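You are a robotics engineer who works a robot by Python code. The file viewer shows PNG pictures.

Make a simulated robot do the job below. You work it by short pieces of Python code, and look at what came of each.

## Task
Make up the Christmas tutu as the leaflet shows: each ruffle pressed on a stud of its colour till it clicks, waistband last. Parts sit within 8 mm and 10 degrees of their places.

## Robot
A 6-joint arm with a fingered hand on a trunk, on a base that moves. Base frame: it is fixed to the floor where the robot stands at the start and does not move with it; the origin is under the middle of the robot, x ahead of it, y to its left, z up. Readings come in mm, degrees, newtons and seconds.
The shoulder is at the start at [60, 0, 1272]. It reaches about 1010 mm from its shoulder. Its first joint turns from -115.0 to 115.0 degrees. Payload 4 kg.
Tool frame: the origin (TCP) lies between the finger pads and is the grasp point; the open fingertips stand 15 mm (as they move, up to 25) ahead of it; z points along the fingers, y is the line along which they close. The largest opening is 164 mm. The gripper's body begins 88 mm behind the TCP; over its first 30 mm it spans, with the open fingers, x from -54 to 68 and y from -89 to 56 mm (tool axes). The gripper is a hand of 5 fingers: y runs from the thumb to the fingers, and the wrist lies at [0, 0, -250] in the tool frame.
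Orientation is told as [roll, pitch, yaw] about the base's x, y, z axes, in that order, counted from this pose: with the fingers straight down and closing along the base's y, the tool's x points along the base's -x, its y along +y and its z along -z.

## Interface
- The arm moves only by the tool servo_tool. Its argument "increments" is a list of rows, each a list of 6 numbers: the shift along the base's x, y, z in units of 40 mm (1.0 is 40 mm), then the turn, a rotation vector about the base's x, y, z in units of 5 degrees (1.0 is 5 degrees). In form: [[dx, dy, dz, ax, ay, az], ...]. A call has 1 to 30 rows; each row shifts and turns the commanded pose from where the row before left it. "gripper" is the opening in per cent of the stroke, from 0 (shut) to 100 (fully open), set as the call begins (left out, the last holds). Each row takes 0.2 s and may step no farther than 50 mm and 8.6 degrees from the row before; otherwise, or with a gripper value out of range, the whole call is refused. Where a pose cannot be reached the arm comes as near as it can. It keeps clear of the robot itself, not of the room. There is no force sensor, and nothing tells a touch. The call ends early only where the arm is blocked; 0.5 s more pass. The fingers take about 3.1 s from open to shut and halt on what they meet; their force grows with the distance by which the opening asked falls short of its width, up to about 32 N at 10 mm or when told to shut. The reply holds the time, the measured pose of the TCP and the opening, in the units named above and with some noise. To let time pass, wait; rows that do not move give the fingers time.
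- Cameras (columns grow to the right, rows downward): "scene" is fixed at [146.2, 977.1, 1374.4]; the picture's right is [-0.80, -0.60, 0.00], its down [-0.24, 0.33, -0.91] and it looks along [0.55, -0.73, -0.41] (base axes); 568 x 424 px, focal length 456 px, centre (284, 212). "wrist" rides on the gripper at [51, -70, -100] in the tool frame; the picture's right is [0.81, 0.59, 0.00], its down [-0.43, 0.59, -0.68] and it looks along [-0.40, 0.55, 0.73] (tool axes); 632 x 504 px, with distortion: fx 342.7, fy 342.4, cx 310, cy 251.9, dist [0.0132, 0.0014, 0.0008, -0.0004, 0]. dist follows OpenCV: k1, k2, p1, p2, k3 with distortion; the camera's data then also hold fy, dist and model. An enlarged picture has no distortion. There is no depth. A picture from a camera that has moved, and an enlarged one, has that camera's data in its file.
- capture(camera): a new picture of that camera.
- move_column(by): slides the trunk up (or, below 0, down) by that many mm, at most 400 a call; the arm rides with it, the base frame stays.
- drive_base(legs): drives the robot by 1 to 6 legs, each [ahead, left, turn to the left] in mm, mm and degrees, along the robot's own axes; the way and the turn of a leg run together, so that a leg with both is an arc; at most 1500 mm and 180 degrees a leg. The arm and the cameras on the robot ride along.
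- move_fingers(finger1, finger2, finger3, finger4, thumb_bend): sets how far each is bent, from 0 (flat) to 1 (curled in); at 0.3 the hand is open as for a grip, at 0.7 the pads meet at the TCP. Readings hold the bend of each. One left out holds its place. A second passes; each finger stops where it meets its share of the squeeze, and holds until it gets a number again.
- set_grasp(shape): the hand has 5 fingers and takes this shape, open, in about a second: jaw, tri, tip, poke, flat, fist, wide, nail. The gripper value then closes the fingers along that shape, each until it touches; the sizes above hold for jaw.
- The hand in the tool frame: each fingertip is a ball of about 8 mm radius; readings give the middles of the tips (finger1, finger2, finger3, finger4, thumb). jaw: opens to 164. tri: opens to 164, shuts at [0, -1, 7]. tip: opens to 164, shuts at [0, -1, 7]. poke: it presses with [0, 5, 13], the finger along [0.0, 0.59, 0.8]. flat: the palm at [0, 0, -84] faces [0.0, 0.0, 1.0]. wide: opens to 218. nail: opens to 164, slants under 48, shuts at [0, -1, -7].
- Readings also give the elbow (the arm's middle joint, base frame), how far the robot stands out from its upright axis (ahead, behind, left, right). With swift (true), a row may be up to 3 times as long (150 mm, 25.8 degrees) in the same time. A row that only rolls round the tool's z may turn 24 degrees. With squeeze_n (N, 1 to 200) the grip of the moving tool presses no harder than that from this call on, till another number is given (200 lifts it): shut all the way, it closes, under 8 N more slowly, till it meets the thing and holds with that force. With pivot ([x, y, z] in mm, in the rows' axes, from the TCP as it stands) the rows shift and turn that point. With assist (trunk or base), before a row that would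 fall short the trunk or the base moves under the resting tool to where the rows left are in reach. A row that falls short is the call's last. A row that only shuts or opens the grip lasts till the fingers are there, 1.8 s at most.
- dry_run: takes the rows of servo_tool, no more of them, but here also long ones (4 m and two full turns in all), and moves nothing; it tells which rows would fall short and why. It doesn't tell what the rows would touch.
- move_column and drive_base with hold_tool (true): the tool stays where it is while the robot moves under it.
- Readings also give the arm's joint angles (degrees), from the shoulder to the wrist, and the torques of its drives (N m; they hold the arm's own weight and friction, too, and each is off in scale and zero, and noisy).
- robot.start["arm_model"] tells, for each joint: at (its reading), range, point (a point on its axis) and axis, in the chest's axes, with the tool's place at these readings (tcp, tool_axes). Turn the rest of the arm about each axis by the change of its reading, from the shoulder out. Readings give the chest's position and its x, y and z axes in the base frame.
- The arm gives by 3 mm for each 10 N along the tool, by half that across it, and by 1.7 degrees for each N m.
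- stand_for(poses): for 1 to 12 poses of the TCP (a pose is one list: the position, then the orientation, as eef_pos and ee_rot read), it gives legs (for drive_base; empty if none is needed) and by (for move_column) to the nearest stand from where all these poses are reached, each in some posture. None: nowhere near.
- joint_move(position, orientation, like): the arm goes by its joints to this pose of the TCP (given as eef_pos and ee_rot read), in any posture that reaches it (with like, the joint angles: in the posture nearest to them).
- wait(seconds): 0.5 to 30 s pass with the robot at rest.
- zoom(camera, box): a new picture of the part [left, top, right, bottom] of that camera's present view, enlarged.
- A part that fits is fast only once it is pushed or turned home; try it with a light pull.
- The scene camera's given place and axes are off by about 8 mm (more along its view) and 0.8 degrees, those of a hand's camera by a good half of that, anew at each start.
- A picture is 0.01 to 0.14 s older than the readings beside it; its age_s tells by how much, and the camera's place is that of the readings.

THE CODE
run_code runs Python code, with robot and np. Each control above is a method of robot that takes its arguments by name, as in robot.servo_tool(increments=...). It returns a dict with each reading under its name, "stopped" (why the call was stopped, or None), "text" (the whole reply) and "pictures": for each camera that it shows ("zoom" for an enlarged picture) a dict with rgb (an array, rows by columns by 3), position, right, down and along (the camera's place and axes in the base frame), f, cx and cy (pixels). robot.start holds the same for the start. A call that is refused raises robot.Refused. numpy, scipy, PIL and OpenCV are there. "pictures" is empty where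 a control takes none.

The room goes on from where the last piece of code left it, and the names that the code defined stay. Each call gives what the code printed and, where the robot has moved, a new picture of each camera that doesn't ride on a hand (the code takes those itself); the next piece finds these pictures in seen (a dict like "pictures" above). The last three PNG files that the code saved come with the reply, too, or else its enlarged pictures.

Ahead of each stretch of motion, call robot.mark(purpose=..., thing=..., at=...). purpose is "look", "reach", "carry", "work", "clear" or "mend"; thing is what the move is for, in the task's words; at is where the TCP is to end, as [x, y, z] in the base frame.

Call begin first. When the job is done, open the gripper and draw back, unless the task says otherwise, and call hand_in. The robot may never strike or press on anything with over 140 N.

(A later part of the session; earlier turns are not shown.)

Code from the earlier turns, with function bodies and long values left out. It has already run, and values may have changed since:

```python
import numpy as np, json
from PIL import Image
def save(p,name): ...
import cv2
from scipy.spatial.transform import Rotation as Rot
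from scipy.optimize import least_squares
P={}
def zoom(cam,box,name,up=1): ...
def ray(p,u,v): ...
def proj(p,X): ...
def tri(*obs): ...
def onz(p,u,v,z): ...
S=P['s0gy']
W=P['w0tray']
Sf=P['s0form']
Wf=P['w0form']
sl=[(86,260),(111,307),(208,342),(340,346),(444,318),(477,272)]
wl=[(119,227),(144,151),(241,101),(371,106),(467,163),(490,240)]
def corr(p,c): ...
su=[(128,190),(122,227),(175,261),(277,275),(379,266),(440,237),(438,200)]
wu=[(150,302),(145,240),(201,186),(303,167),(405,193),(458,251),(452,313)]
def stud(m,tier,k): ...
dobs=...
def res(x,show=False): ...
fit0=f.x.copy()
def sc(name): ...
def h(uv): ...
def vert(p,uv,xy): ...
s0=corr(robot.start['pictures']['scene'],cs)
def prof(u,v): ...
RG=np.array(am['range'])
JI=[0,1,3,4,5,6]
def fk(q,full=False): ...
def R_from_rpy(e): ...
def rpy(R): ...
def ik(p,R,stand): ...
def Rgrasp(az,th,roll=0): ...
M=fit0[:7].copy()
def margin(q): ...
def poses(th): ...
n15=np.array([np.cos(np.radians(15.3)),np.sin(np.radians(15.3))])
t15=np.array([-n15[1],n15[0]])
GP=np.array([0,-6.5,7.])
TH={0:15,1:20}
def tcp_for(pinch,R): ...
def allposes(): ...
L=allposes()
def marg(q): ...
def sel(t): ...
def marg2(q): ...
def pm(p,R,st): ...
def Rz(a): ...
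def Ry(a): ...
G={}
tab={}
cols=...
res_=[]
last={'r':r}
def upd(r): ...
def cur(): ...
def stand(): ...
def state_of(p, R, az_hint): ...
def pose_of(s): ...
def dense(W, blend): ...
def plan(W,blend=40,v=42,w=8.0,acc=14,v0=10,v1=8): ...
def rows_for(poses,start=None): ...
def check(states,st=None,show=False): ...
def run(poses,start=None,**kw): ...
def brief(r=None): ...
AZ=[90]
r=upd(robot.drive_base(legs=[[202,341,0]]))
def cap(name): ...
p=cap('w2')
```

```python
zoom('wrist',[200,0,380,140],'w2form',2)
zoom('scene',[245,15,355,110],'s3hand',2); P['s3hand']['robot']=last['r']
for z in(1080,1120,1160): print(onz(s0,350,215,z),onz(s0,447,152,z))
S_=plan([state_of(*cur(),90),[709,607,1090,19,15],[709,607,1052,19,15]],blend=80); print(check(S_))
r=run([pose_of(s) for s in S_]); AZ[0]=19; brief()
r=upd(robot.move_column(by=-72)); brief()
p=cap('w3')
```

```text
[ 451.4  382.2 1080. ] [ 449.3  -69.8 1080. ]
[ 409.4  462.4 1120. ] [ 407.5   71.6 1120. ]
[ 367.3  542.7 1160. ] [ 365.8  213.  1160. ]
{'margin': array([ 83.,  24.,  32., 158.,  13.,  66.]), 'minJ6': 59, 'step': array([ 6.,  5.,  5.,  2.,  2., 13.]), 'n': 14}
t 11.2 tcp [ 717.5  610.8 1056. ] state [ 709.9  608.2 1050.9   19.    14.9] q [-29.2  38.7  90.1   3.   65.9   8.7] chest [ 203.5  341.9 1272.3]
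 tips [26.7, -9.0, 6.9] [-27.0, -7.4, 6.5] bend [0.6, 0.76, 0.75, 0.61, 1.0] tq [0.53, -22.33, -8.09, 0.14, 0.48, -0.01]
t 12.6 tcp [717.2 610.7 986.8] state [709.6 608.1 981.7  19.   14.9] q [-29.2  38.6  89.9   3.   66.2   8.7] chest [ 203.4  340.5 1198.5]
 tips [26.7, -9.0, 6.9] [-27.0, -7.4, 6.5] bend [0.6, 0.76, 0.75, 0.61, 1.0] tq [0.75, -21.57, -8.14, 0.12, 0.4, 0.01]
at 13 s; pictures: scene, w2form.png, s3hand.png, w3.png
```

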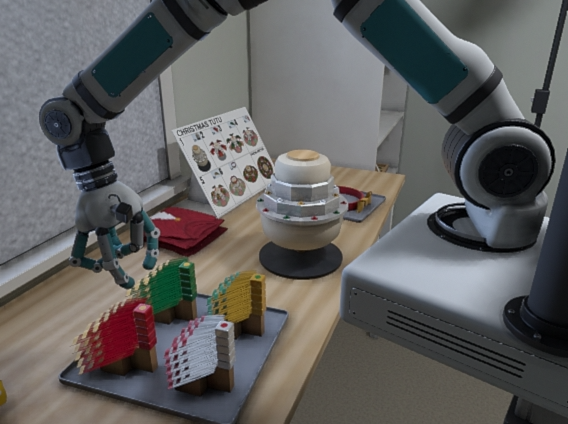

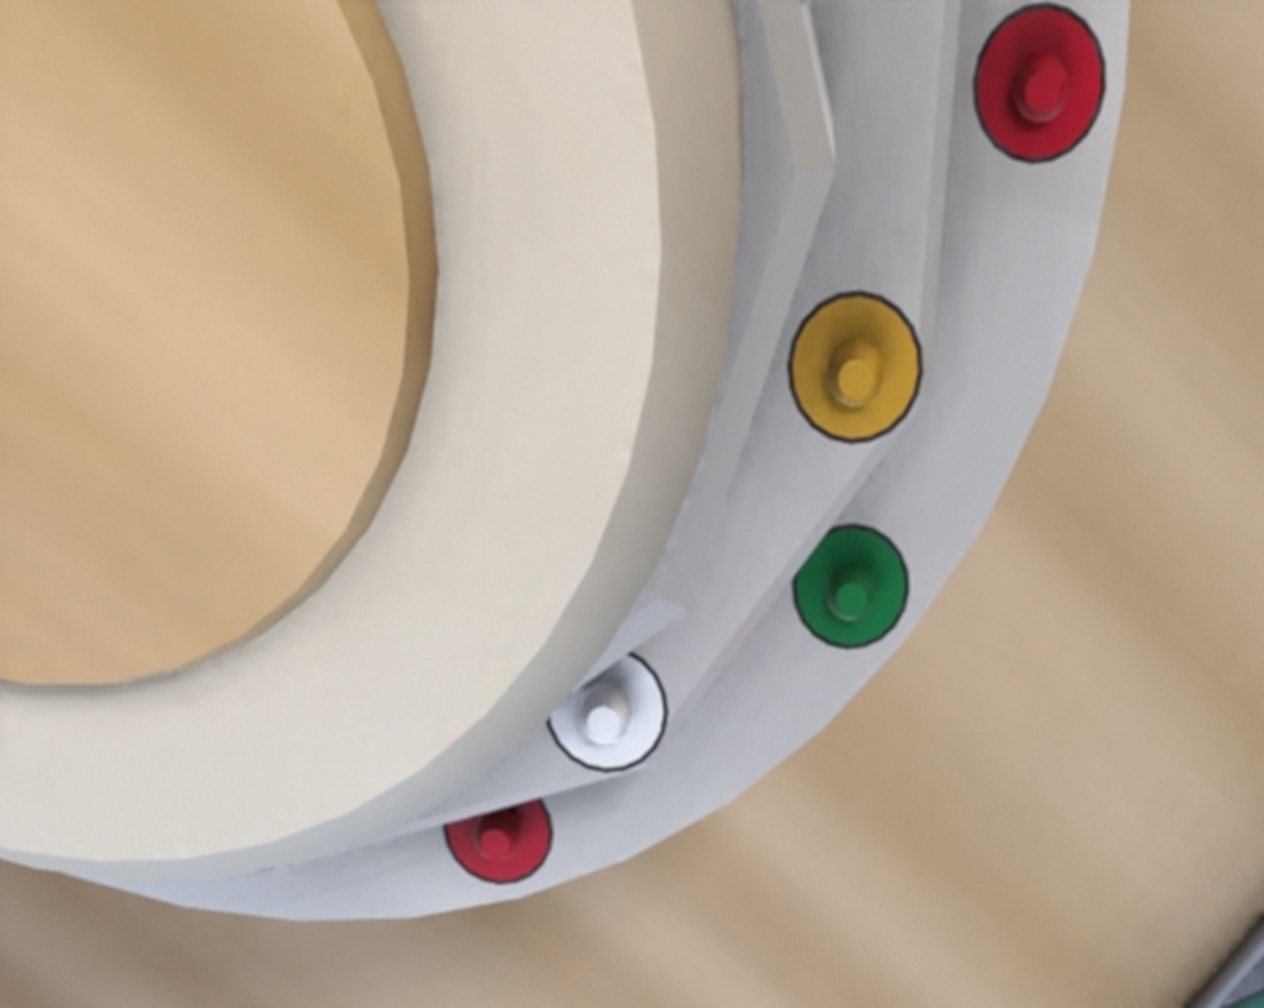

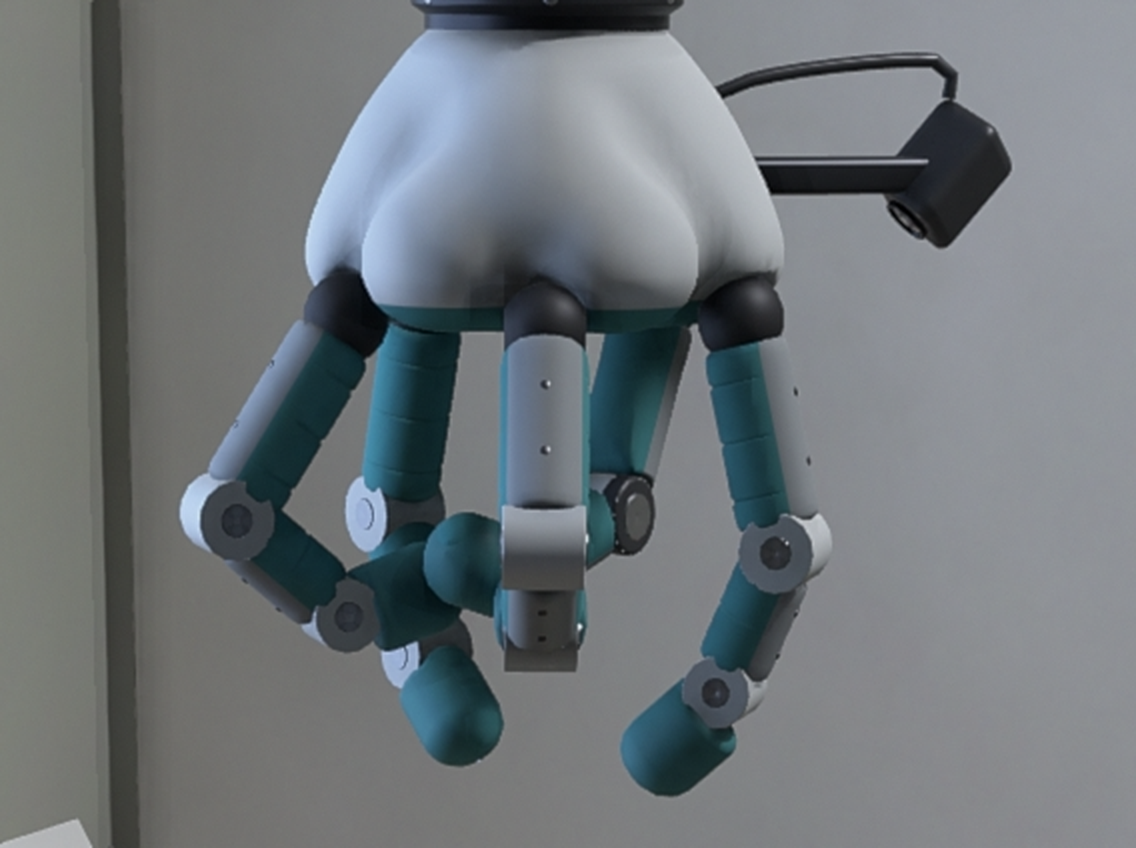

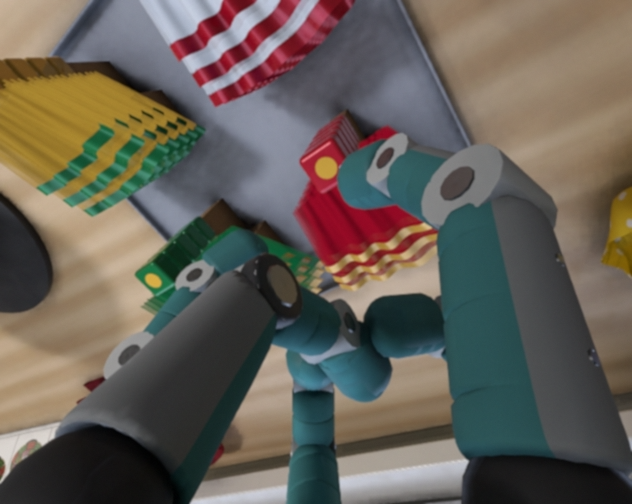

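```python
zoom('wrist',[200,110,420,300],'w3a',2)
zoom('wrist',[100,220,220,320],'w3b',1)
zoom('scene',[90,235,185,330],'s4hand',2); P['s4hand']['robot']=last['r']
print(P['w3a']['position'],P['w3b']['position'],P['w3']['position'])
```

```text
[ 661.7  644.2 1100.7] [ 661.7  644.2 1100.7] [ 661.7  644.2 1100.7]
at 13 s; pictures: w3a.png, w3b.png, s4hand.png
```

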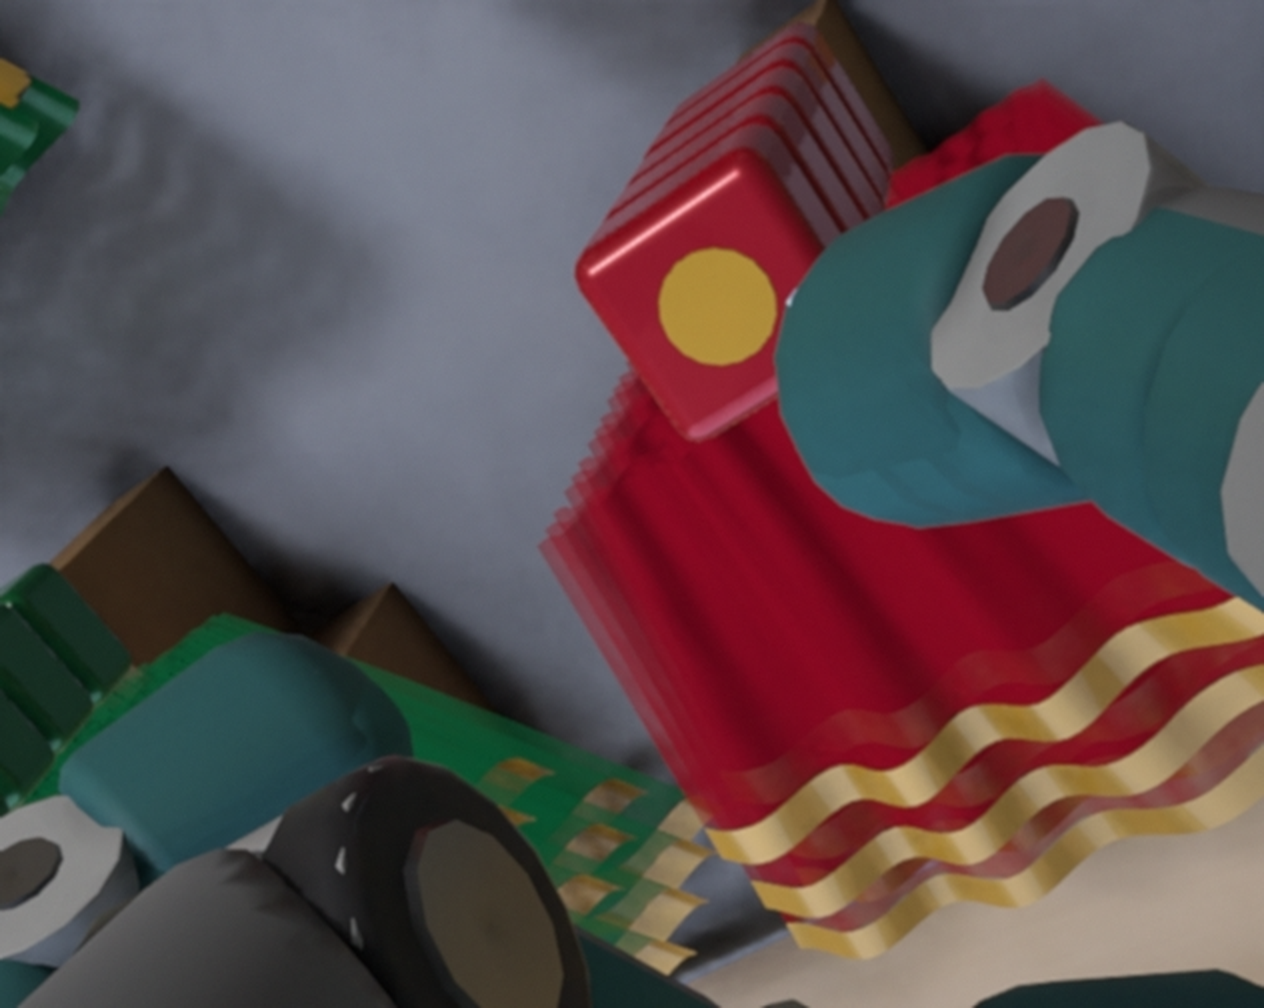

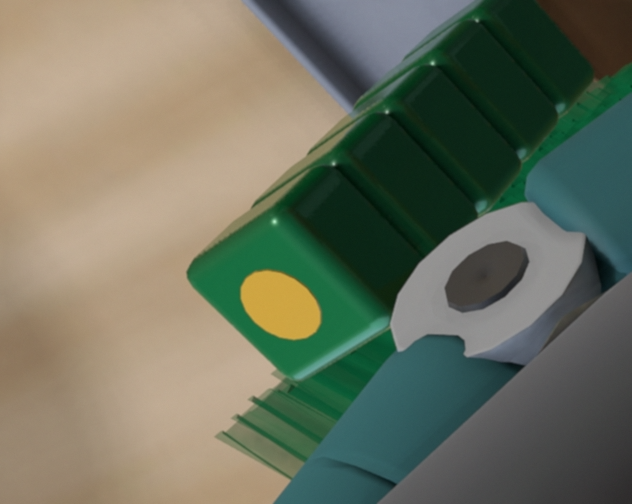

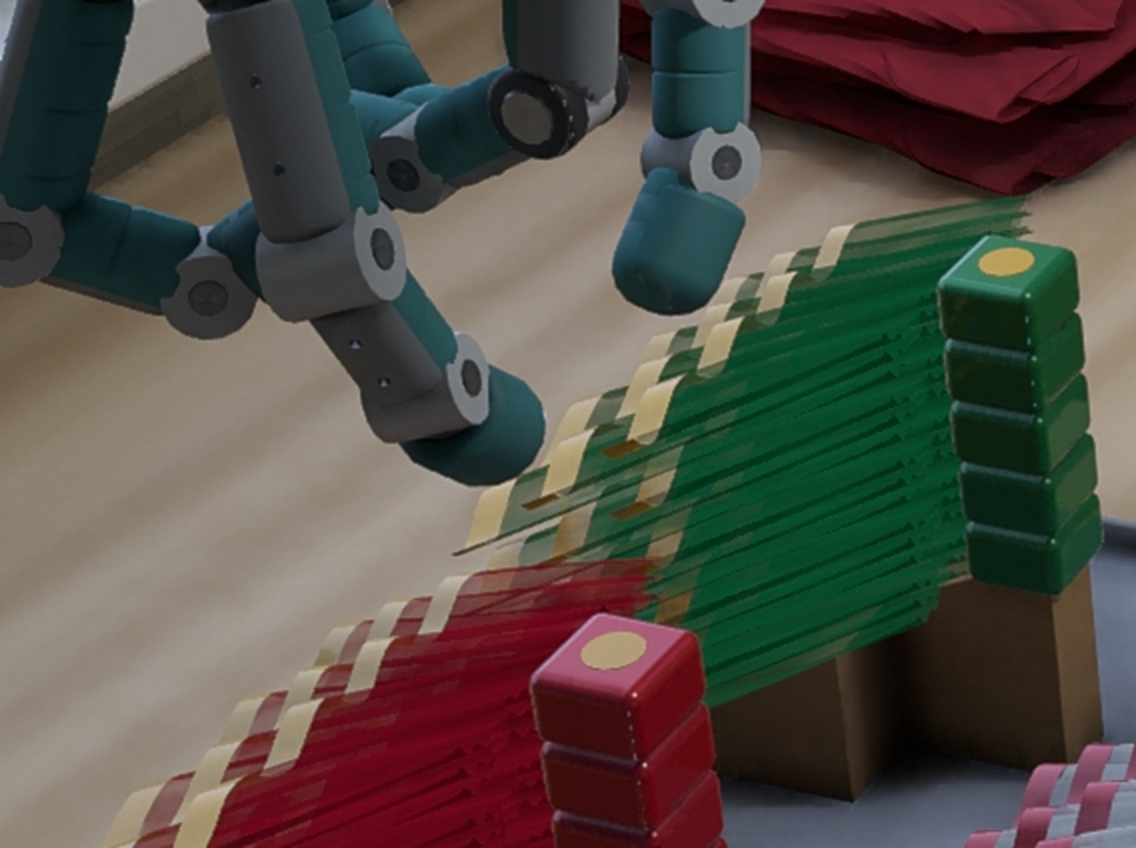

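```python
def wcorr(p,c,n=None):
    Rc=np.stack([p['right'],p['down'],p['along']],1); q=dict(p)
    R=Rc@Rot.from_rotvec(np.radians(c[3:6])).as_matrix(); pos=np.array(p['position'])+Rc@c[:3]
    if n is not None: pos=pos+n[:3]; R=Rot.from_rotvec(np.radians(n[3:])).as_matrix()@R
    q['position']=pos; q['right'],q['down'],q['along']=R.T; return q
OB=[]  # (picture, pose key or None for scene, target, uv, sigma)
for i,uv in enumerate(sl): OB.append((Sf,None,('s',0,i-4),uv,1.))
for j,uv in enumerate(wl): OB.append((Wf,'p0',('s',0,4-j),uv,1.))
for i,uv in enumerate(su): OB.append((Sf,None,('s',1,i-5),uv,1. if 0<i<6 else 8))
for j,uv in enumerate(wu): OB.append((Wf,'p0',('s',1,4-j),uv,1. if 0<j<6 else 8))
for n,a,b in dobs: OB+= [(S,None,('d',n,0),h(a),.7),(W,'p0',('d',n,0),b,1.)]
for tg,uv,sg in [(('s',0,-1),(1040,83),.7),(('s',1,-2),(855,367),.7),(('s',0,-2),(851,586),.7),(('s',1,-3),(608,709),1),(('s',0,-3),(498,828),1.5)]: OB.append((P['w2form'],'p2',tg,h(uv),sg))
OB+=[(P['w3a'],'p3',('d','red',0),h((718,306)),.7),(P['w3b'],'p3',('d','green',0),(281,304.5),1.),(P['s4hand'],None,('d','red',0),h((613,650)),.5),(P['s4hand'],None,('d','green',0),h((1006,262)),.5)]
r3=P['s3hand']['robot'];r4=P['s4hand']['robot']
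def tipw(r,i,off=(0,0)):
    t=np.array([26.85,-8.3,6.7])*[1 if i==0 else -1,1,1]; rad=np.r_[t[:2]/np.linalg.norm(t[:2]),0]
    return np.array(r['eef_pos'])+R_from_rpy(r['ee_rot'])@(t+rad*off[0]+[0,0,off[1]])
OB+=[(P['s3hand'],None,('t',r3,0,'p2'),h((668,749)),1.5),(P['s3hand'],None,('t',r3,3,'p2'),h((459,722)),1.5),(P['s4hand'],None,('t',r4,0,'p3'),h((486,426)),2),(P['s4hand'],None,('t',r4,3,'p3'),h((666,260)),1.5),
     (P['w3a'],'p3',('t',r4,0,'p3'),h((925,375)),6),(P['w3a'],'p3',('t',r4,3,'p3'),h((290,760)),8)]
SN=['red','white','green','gold']
CAL={}
def solve(verbose=True):
    keys=sorted({o[1] for o in OB if o[1]})
    def unpack(x): return x[:7],x[7:13],x[13:19],x[19:27].reshape(4,2),x[27],x[28],x[29:31],{k:x[31+6*i:37+6*i] for i,k in enumerate(keys)}
    def res(x):
        m,cs,cw,xy,zt_,pitch,off,N=unpack(x); r=[]
        for p,k,tg,uv,sg in OB:
            q=corr(p,cs) if k is None else wcorr(p,cw,N[k])
            if tg[0]=='s': X=stud(m,tg[1],tg[2])
            elif tg[0]=='d': X=np.r_[xy[SN.index(tg[1])],zt_-pitch*tg[2]]
            else: X=tipw(tg[1],tg[2],off)+N[tg[3]][:3]
            r+=list((proj(q,X)-uv)/sg)
        r+=list(cs[:3]/6)+list(cs[3:]/.6)+list(cw[:3]/3)+list(cw[3:]/.35)+list(off/1.5)+[(pitch-16)/.4]
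        for k in keys: r+=list(N[k][:3]/.6)+list(N[k][3:]/.07)
        return np.array(r)
    x0=np.r_[fit0[:13],np.zeros(6),fit0[19:28],16,0,0,np.zeros(6*len(keys))]
    f=least_squares(res,x0); m,cs,cw,xy,zt_,pitch,off,N=unpack(f.x)
    sd=np.sqrt(np.diag(np.linalg.inv(f.jac.T@f.jac)))
    CAL.update(m=m,cs=cs,cw=cw,xy=dict(zip(SN,xy)),zt=zt_,pitch=pitch,off=off,N=N)
    if verbose:
        with np.printoptions(precision=2):
            print('form',m,sd[:7]);print('cs',cs);print('cw',cw,sd[13:19]);print('stacks',xy.ravel(),zt_,pitch,sd[19:29]);print('off',off)
            print('N',{k:v.round(2) for k,v in N.items()}); rr=res(f.x); print('rms',np.sqrt((rr**2).mean()),'worst',[(i//2,round(rr[i],1)) for i in np.argsort(-abs(rr))[:5]],len(OB))
solve()
```

```text
form [730.26 108.59 103.79 940.31  85.74 970.77 177.15] [0.67 0.67 0.2  1.41 0.19 1.4  0.14]
cs [-10.29   0.46   0.69  -0.45   0.12   0.03]
cw [-0.04 -2.18  1.14 -0.09 -0.52 -0.02] [0.58 1.04 1.25 0.1  0.1  0.11]
stacks [707.62 609.2  566.33 559.4  758.16 465.89 616.65 415.84] 916.003052260924 16.0 [0.81 0.69 0.83 0.93 0.8  0.72 0.77 0.86 1.42 0.4 ]
off [ 2.34 -0.39]
N {'p0': array([-0.19,  0.21,  0.1 ,  0.01,  0.  ,  0.03]), 'p2': array([ 0.37, -0.19, -0.23, -0.01, -0.05, -0.01]), 'p3': array([-0.08, -0.02,  0.12,  0.02,  0.01, -0.04])}
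rms 0.4991849717509574 worst [(np.int64(49), np.float64(-1.7)), (np.int64(55), np.float64(1.6)), (np.int64(54), np.float64(-1.5)), (np.int64(43), np.float64(-1.3)), (np.int64(46), np.float64(1.1))] 49
at 13 s; pictures: none, as the robot has not moved
```

```python
def W_(p): return wcorr(p,CAL['cw'])
def S_c(p): return corr(p,CAL['cs'])
def ortho(q,c,az,half=30,ppm=8):
    # top view: image right = tangential(+), image down = outward
    er=np.array([np.cos(np.radians(az)),np.sin(np.radians(az)),0]); et=np.array([-er[1],er[0],0])
    g=(np.arange(2*half*ppm)+.5)/ppm-half; T,U=np.meshgrid(g,g)
    X=np.array(c)+T[...,None]*et+U[...,None]*er; uv=proj(q,X.reshape(-1,3)).reshape(len(g),len(g),2).astype(np.float32)
    return cv2.remap(q['rgb'],uv[...,0],uv[...,1],cv2.INTER_CUBIC)
def deco(im,half=30,ppm=8,s=12):
    im=im.copy(); c=half*ppm
    cv2.rectangle(im,(c-s*ppm,c-s*ppm),(c+s*ppm,c+s*ppm),(0,255,255),1); cv2.drawMarker(im,(c,c),(0,0,255),cv2.MARKER_CROSS,20,1); return im
def top(n,k): return np.r_[CAL['xy'][n],CAL['zt']-CAL['pitch']*k]
ims=[deco(ortho(W_(P['w3a']),top('red',0),19)),deco(ortho(S_c(P['s0red']),top('red',0),19)),deco(ortho(W_(P['w3b']),top('green',0),19))]
ims2=[deco(ortho(S_c(P['s0white']),top('white',0),19)),deco(ortho(S_c(P['s0gy']),top('gold',0),19)),deco(ortho(S_c(P['s4hand']),top('green',0),19))]
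Image.fromarray(np.vstack([np.hstack(ims),np.hstack(ims2)])).save('o.png')
```

```text
at 13 s; pictures: o.png
```

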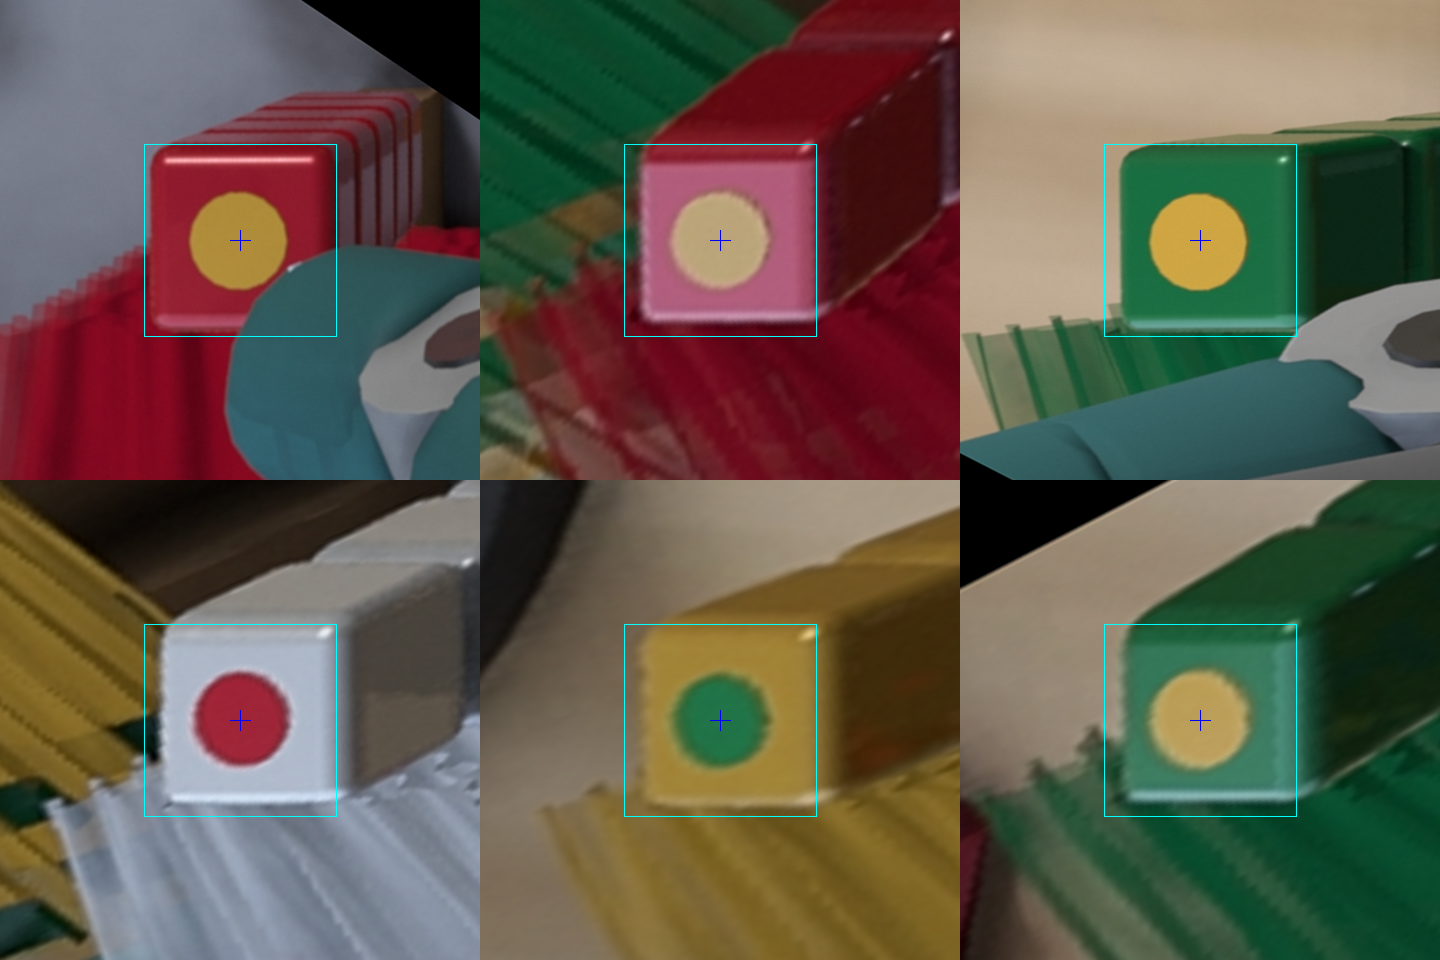

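```python
def er_(az): return np.array([np.cos(np.radians(az)),np.sin(np.radians(az)),0])
def et_(az): return er_(az+90)
def now(): return state_of(*cur(),AZ[0])
def go(W,**kw):
    skw={k:kw.pop(k) for k in list(kw) if k in('squeeze_n',)}
    S_=plan([now()]+list(W),**kw); c=check(S_)
    if not isinstance(c,dict) or c['margin'].min()<1: print('BAD',c); raise RuntimeError('path')
    r=run([pose_of(s) for s in S_],**skw); AZ[0]=W[-1][3]; return r
GU,GD=1.0,4.5
def pickstate(n,k): return np.r_[top(n,k)+er_(19)*GU-[0,0,GD],19,TH[0 if n in('red','green') else 1]]
s=pickstate('red',0); print(s)
go([s+[0,0,25,0,0],s],v=25,v1=5,acc=8); brief()
zoom('wrist',[200,130,420,320],'w4a',2)
zoom('scene',[105,265,185,345],'s5',2)
```

```text
[708.6 609.5 911.5  19.   15. ]
t 14.2 tcp [716.8 611.2 915. ] state [709.2 608.6 909.9  19.   14.9] q [-29.3  45.5  89.8   3.2  59.4   8.4] chest [ 203.7  340.6 1198.5]
 tips [26.7, -9.0, 6.9] [-27.0, -7.4, 6.5] bend [0.6, 0.76, 0.75, 0.61, 1.0] tq [0.3, -22.37, -7.38, 0.15, 0.44, 0.04]
at 14 s; pictures: scene, w4a.png, s5.png
```

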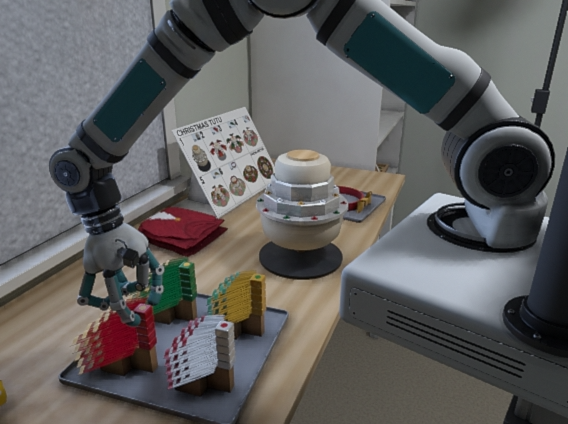

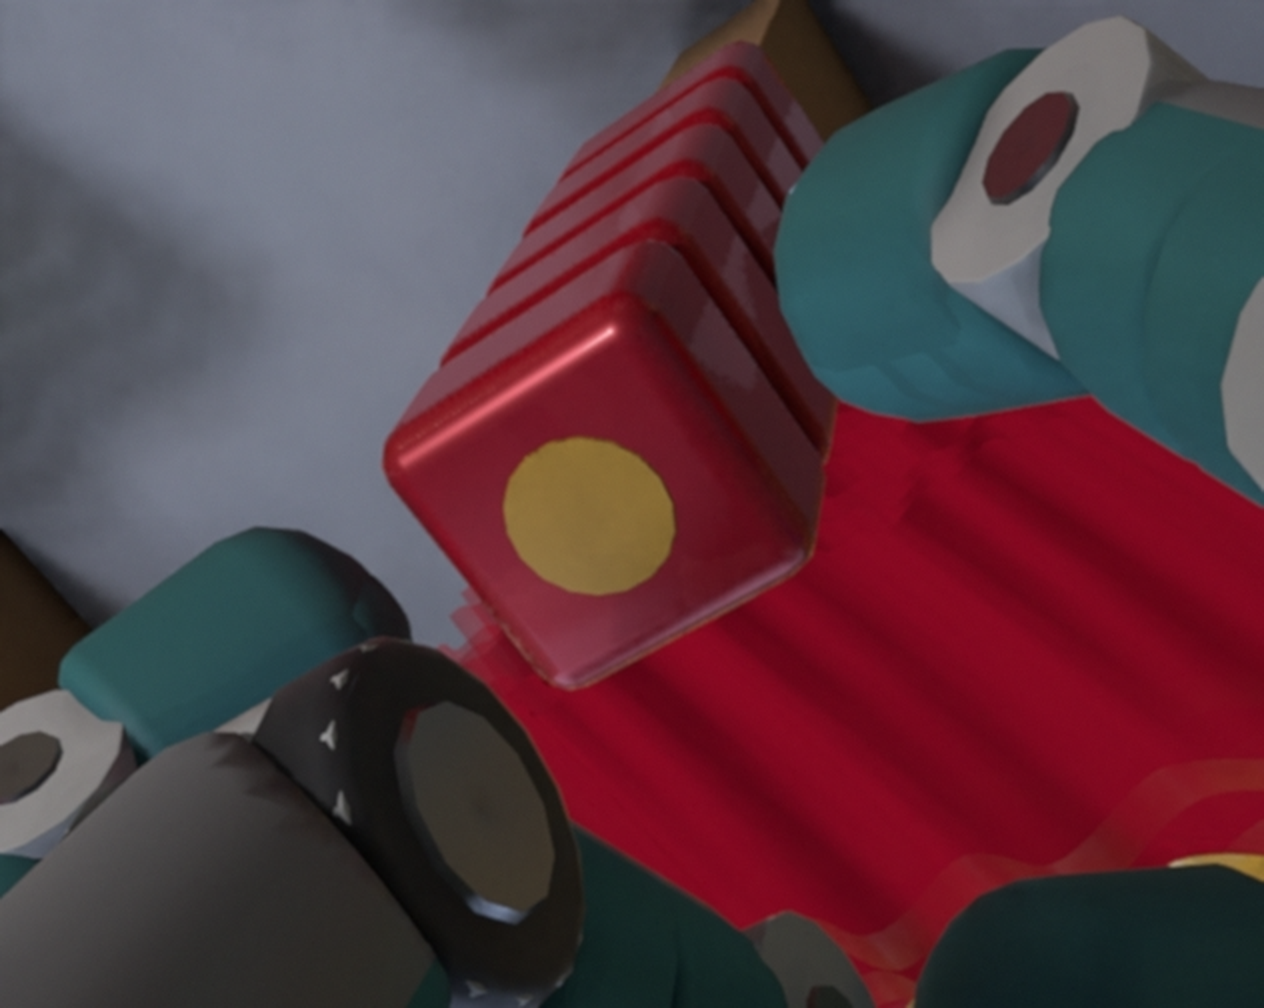

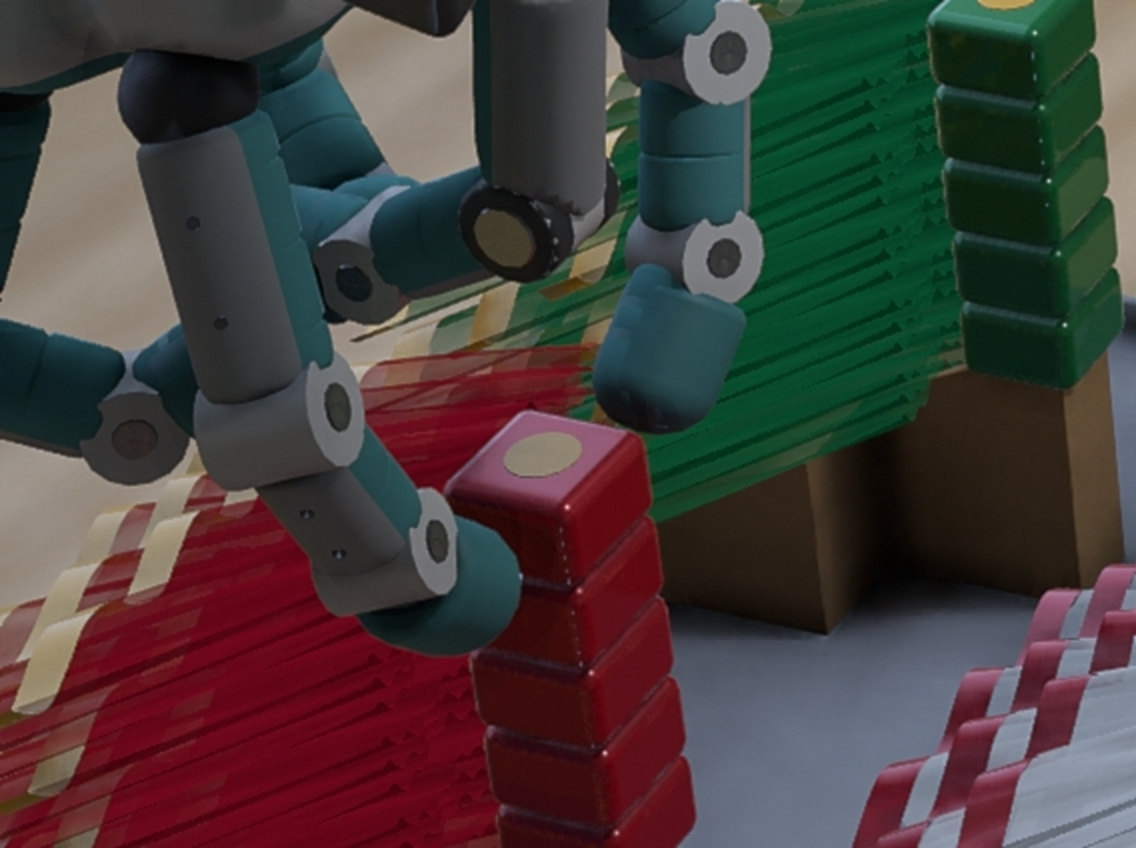

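```python
r5=last['r']
OB+=[(P['w4a'],'p4',('d','red',0),h((590,516)),.7),(P['s5'],None,('d','red',0),h((542,455)),.5),
 (P['s5'],None,('t',r5,0,'p4'),h((452,584)),2),(P['s5'],None,('t',r5,3,'p4'),h((657,369)),1.5)]
solve()
d=now()[:3]-top('red',0); print('pinch rel top: u,t,z',d@er_(19),d@et_(19),d[2])
```

```text
form [729.97 109.12 103.73 940.    85.73 970.46 177.14] [0.66 0.62 0.19 1.37 0.18 1.36 0.13]
cs [-11.47  -0.33   3.12  -0.3    0.17   0.1 ]
cw [ 1.72 -2.64  2.   -0.13 -0.69 -0.06] [0.42 1.   1.22 0.1  0.09 0.11]
stacks [708.09 609.18 566.63 558.95 758.57 465.88 616.78 415.59] 915.6385247648192 16.0 [0.72 0.55 0.76 0.83 0.74 0.64 0.72 0.78 1.37 0.4 ]
off [ 2.53 -0.63]
N {'p0': array([-0.26,  0.25,  0.12,  0.03,  0.02,  0.02]), 'p2': array([ 0.4 , -0.32, -0.37, -0.02, -0.05, -0.  ]), 'p3': array([ 0.19, -0.68,  0.  , -0.09,  0.02, -0.08]), 'p4': array([-0.21,  0.76,  0.21,  0.08,  0.  ,  0.03])}
rms 0.6356012855197672 worst [(np.int64(46), np.float64(2.2)), (np.int64(51), np.float64(-2.1)), (np.int64(58), np.float64(-2.0)), (np.int64(52), np.float64(1.9)), (np.int64(53), np.float64(-1.9))] 53
pinch rel top: u,t,z 0.8076794449872227 -0.9245840146873932 -5.731794164562984
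at 14 s; pictures: none, as the robot has not moved
```

```python
r=upd(robot.move_fingers(finger1=0.7,finger4=0.7)); print(r['text'])
zoom('wrist',[200,130,420,320],'w5a',2)
zoom('scene',[105,265,185,345],'s6',2)
```

```text
time: 15.5
eef_pos: [717.8, 610.6, 919.2]
ee_rot: [-14.9, 0.0, -71.0]
opening: 49.0
shape: fingers
bend: [0.62, 0.76, 0.75, 0.62, 1.0]
fingertips: [[17.4, -5.2, 11.9], [16.4, 22.3, -31.2], [-15.9, 22.3, -31.7], [-17.7, -5.5, 12.6], [0.0, 28.8, -40.5]]
joint angles: [-29.3, 45.4, 0.0, 89.6, 3.2, 59.7, 8.4]
joint torques: [0.34, -18.93, 1.09, -6.01, 0.1, 0.2, 0.07]
elbow: [506.6, 476.7, 1419.4]
trunk travel left (down, up): [-728.0, 262.0]
robot x, y, heading: [204.1, 338.8, 0.4]
stands out: [638.0, 320.0, 351.0, 308.0]
chest position: [203.1, 340.3, 1198.6]
chest axes: [[1.0, 0.003, -0.0013], [-0.003, 1.0, -0.0018], [0.0012, 0.0018, 1.0]]
at 15 s; pictures: scene, w5a.png, s6.png
```

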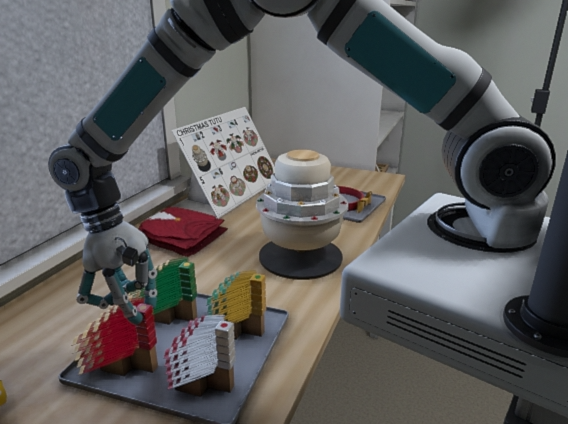

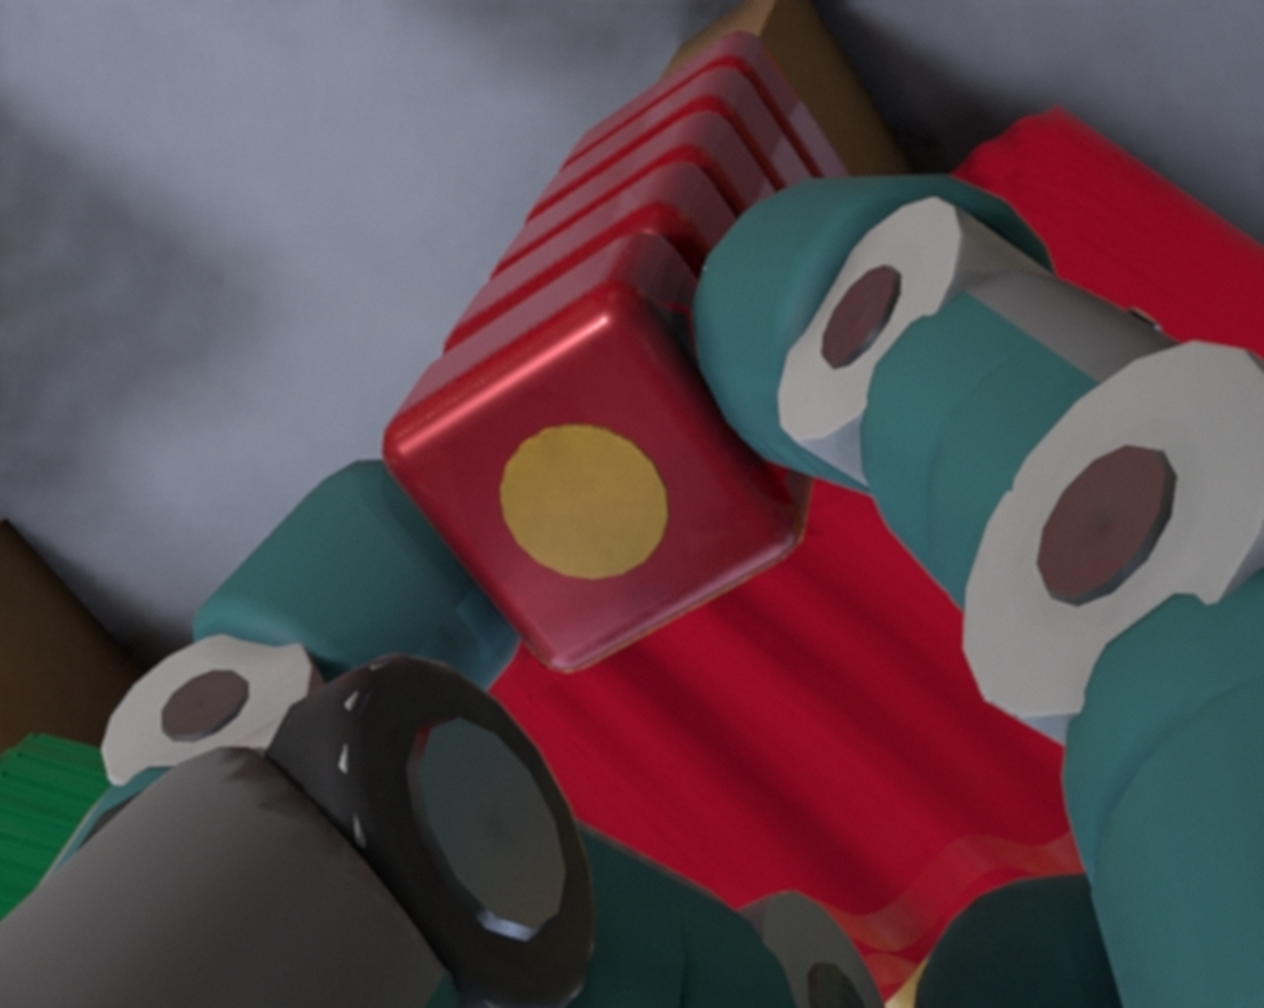

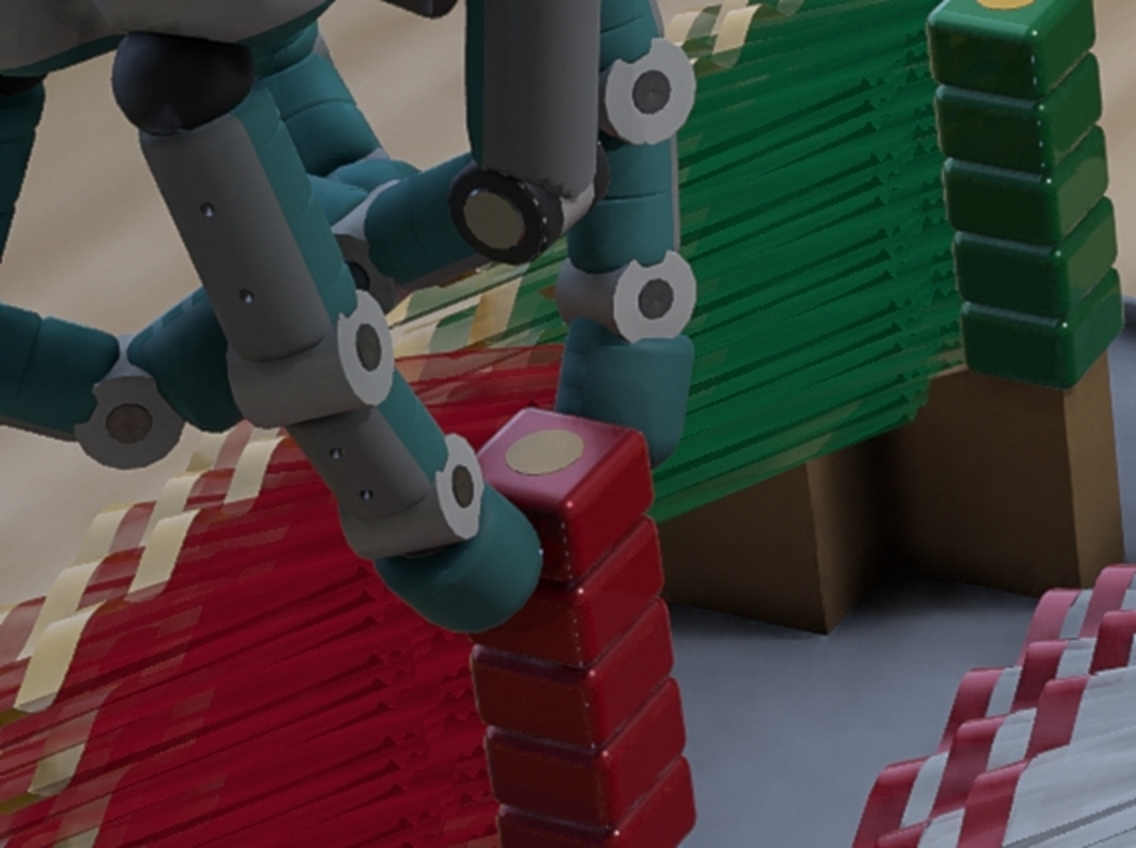

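```python
r6=last['r']
robot.mark(purpose='carry',thing='red ruffle',at=[640,180,960])
s=now(); s[3:]=[19,15]
go([s+[0,0,70,0,0]],v=25,v0=5,acc=8); brief()
zoom('wrist',[200,130,420,320],'w6a',2)
zoom('scene',[50,210,210,345],'s7',2)
```

```text
t 17.0 tcp [717.8 611.3 985.3] state [710.1 608.6 980.3  19.1  15.3] q [-29.4  39.   89.5   2.9  66.5   9. ] chest [ 203.5  340.5 1198.5]
 tips [17.4, -5.2, 11.9] [-17.7, -4.6, 13.0] bend [0.62, 0.76, 0.75, 0.62, 1.0] tq [0.07, -21.24, -8.41, 0.1, 0.59, 0.1]
at 17 s; pictures: scene, w6a.png, s7.png
```

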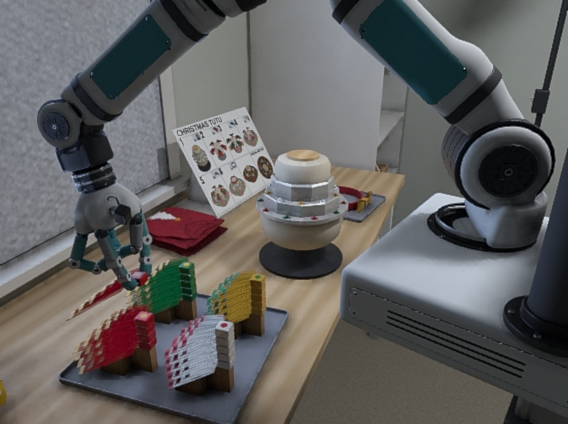

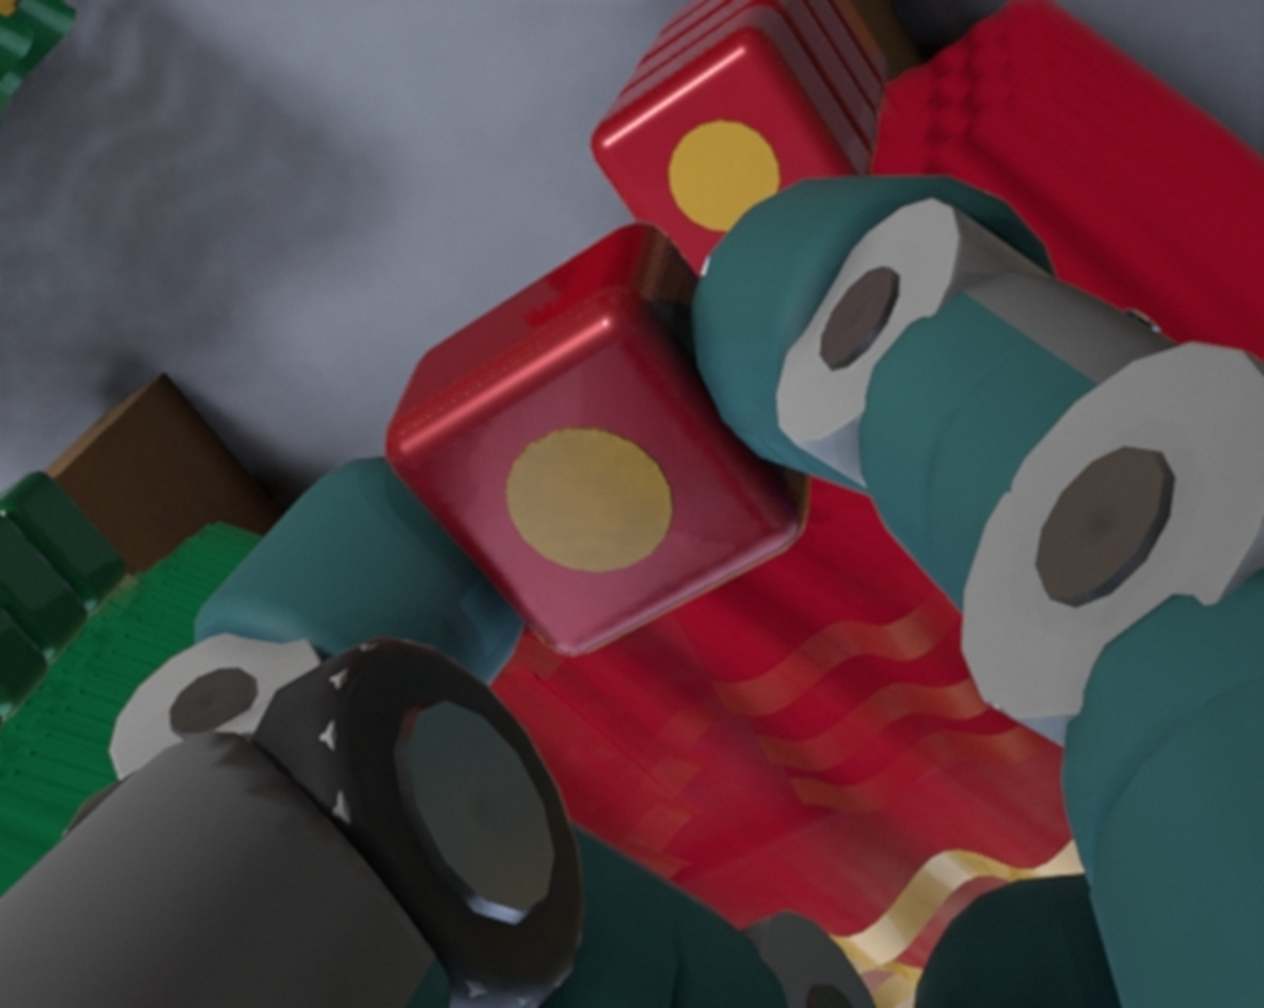

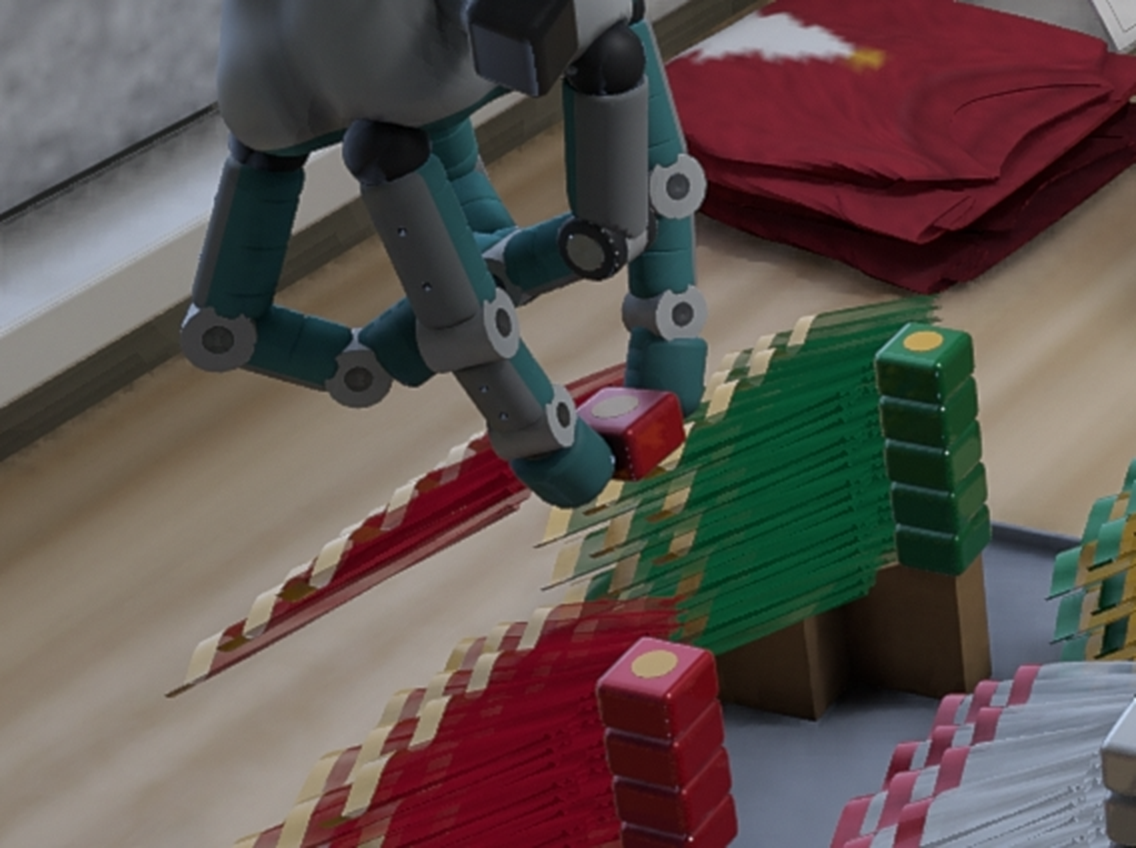

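```python
import time
time.sleep(2)
zoom('wrist',[200,130,420,320],'w7a',2)
zoom('scene',[50,210,210,345],'s8',2)
```

```text
at 17 s; pictures: w7a.png, s8.png
```

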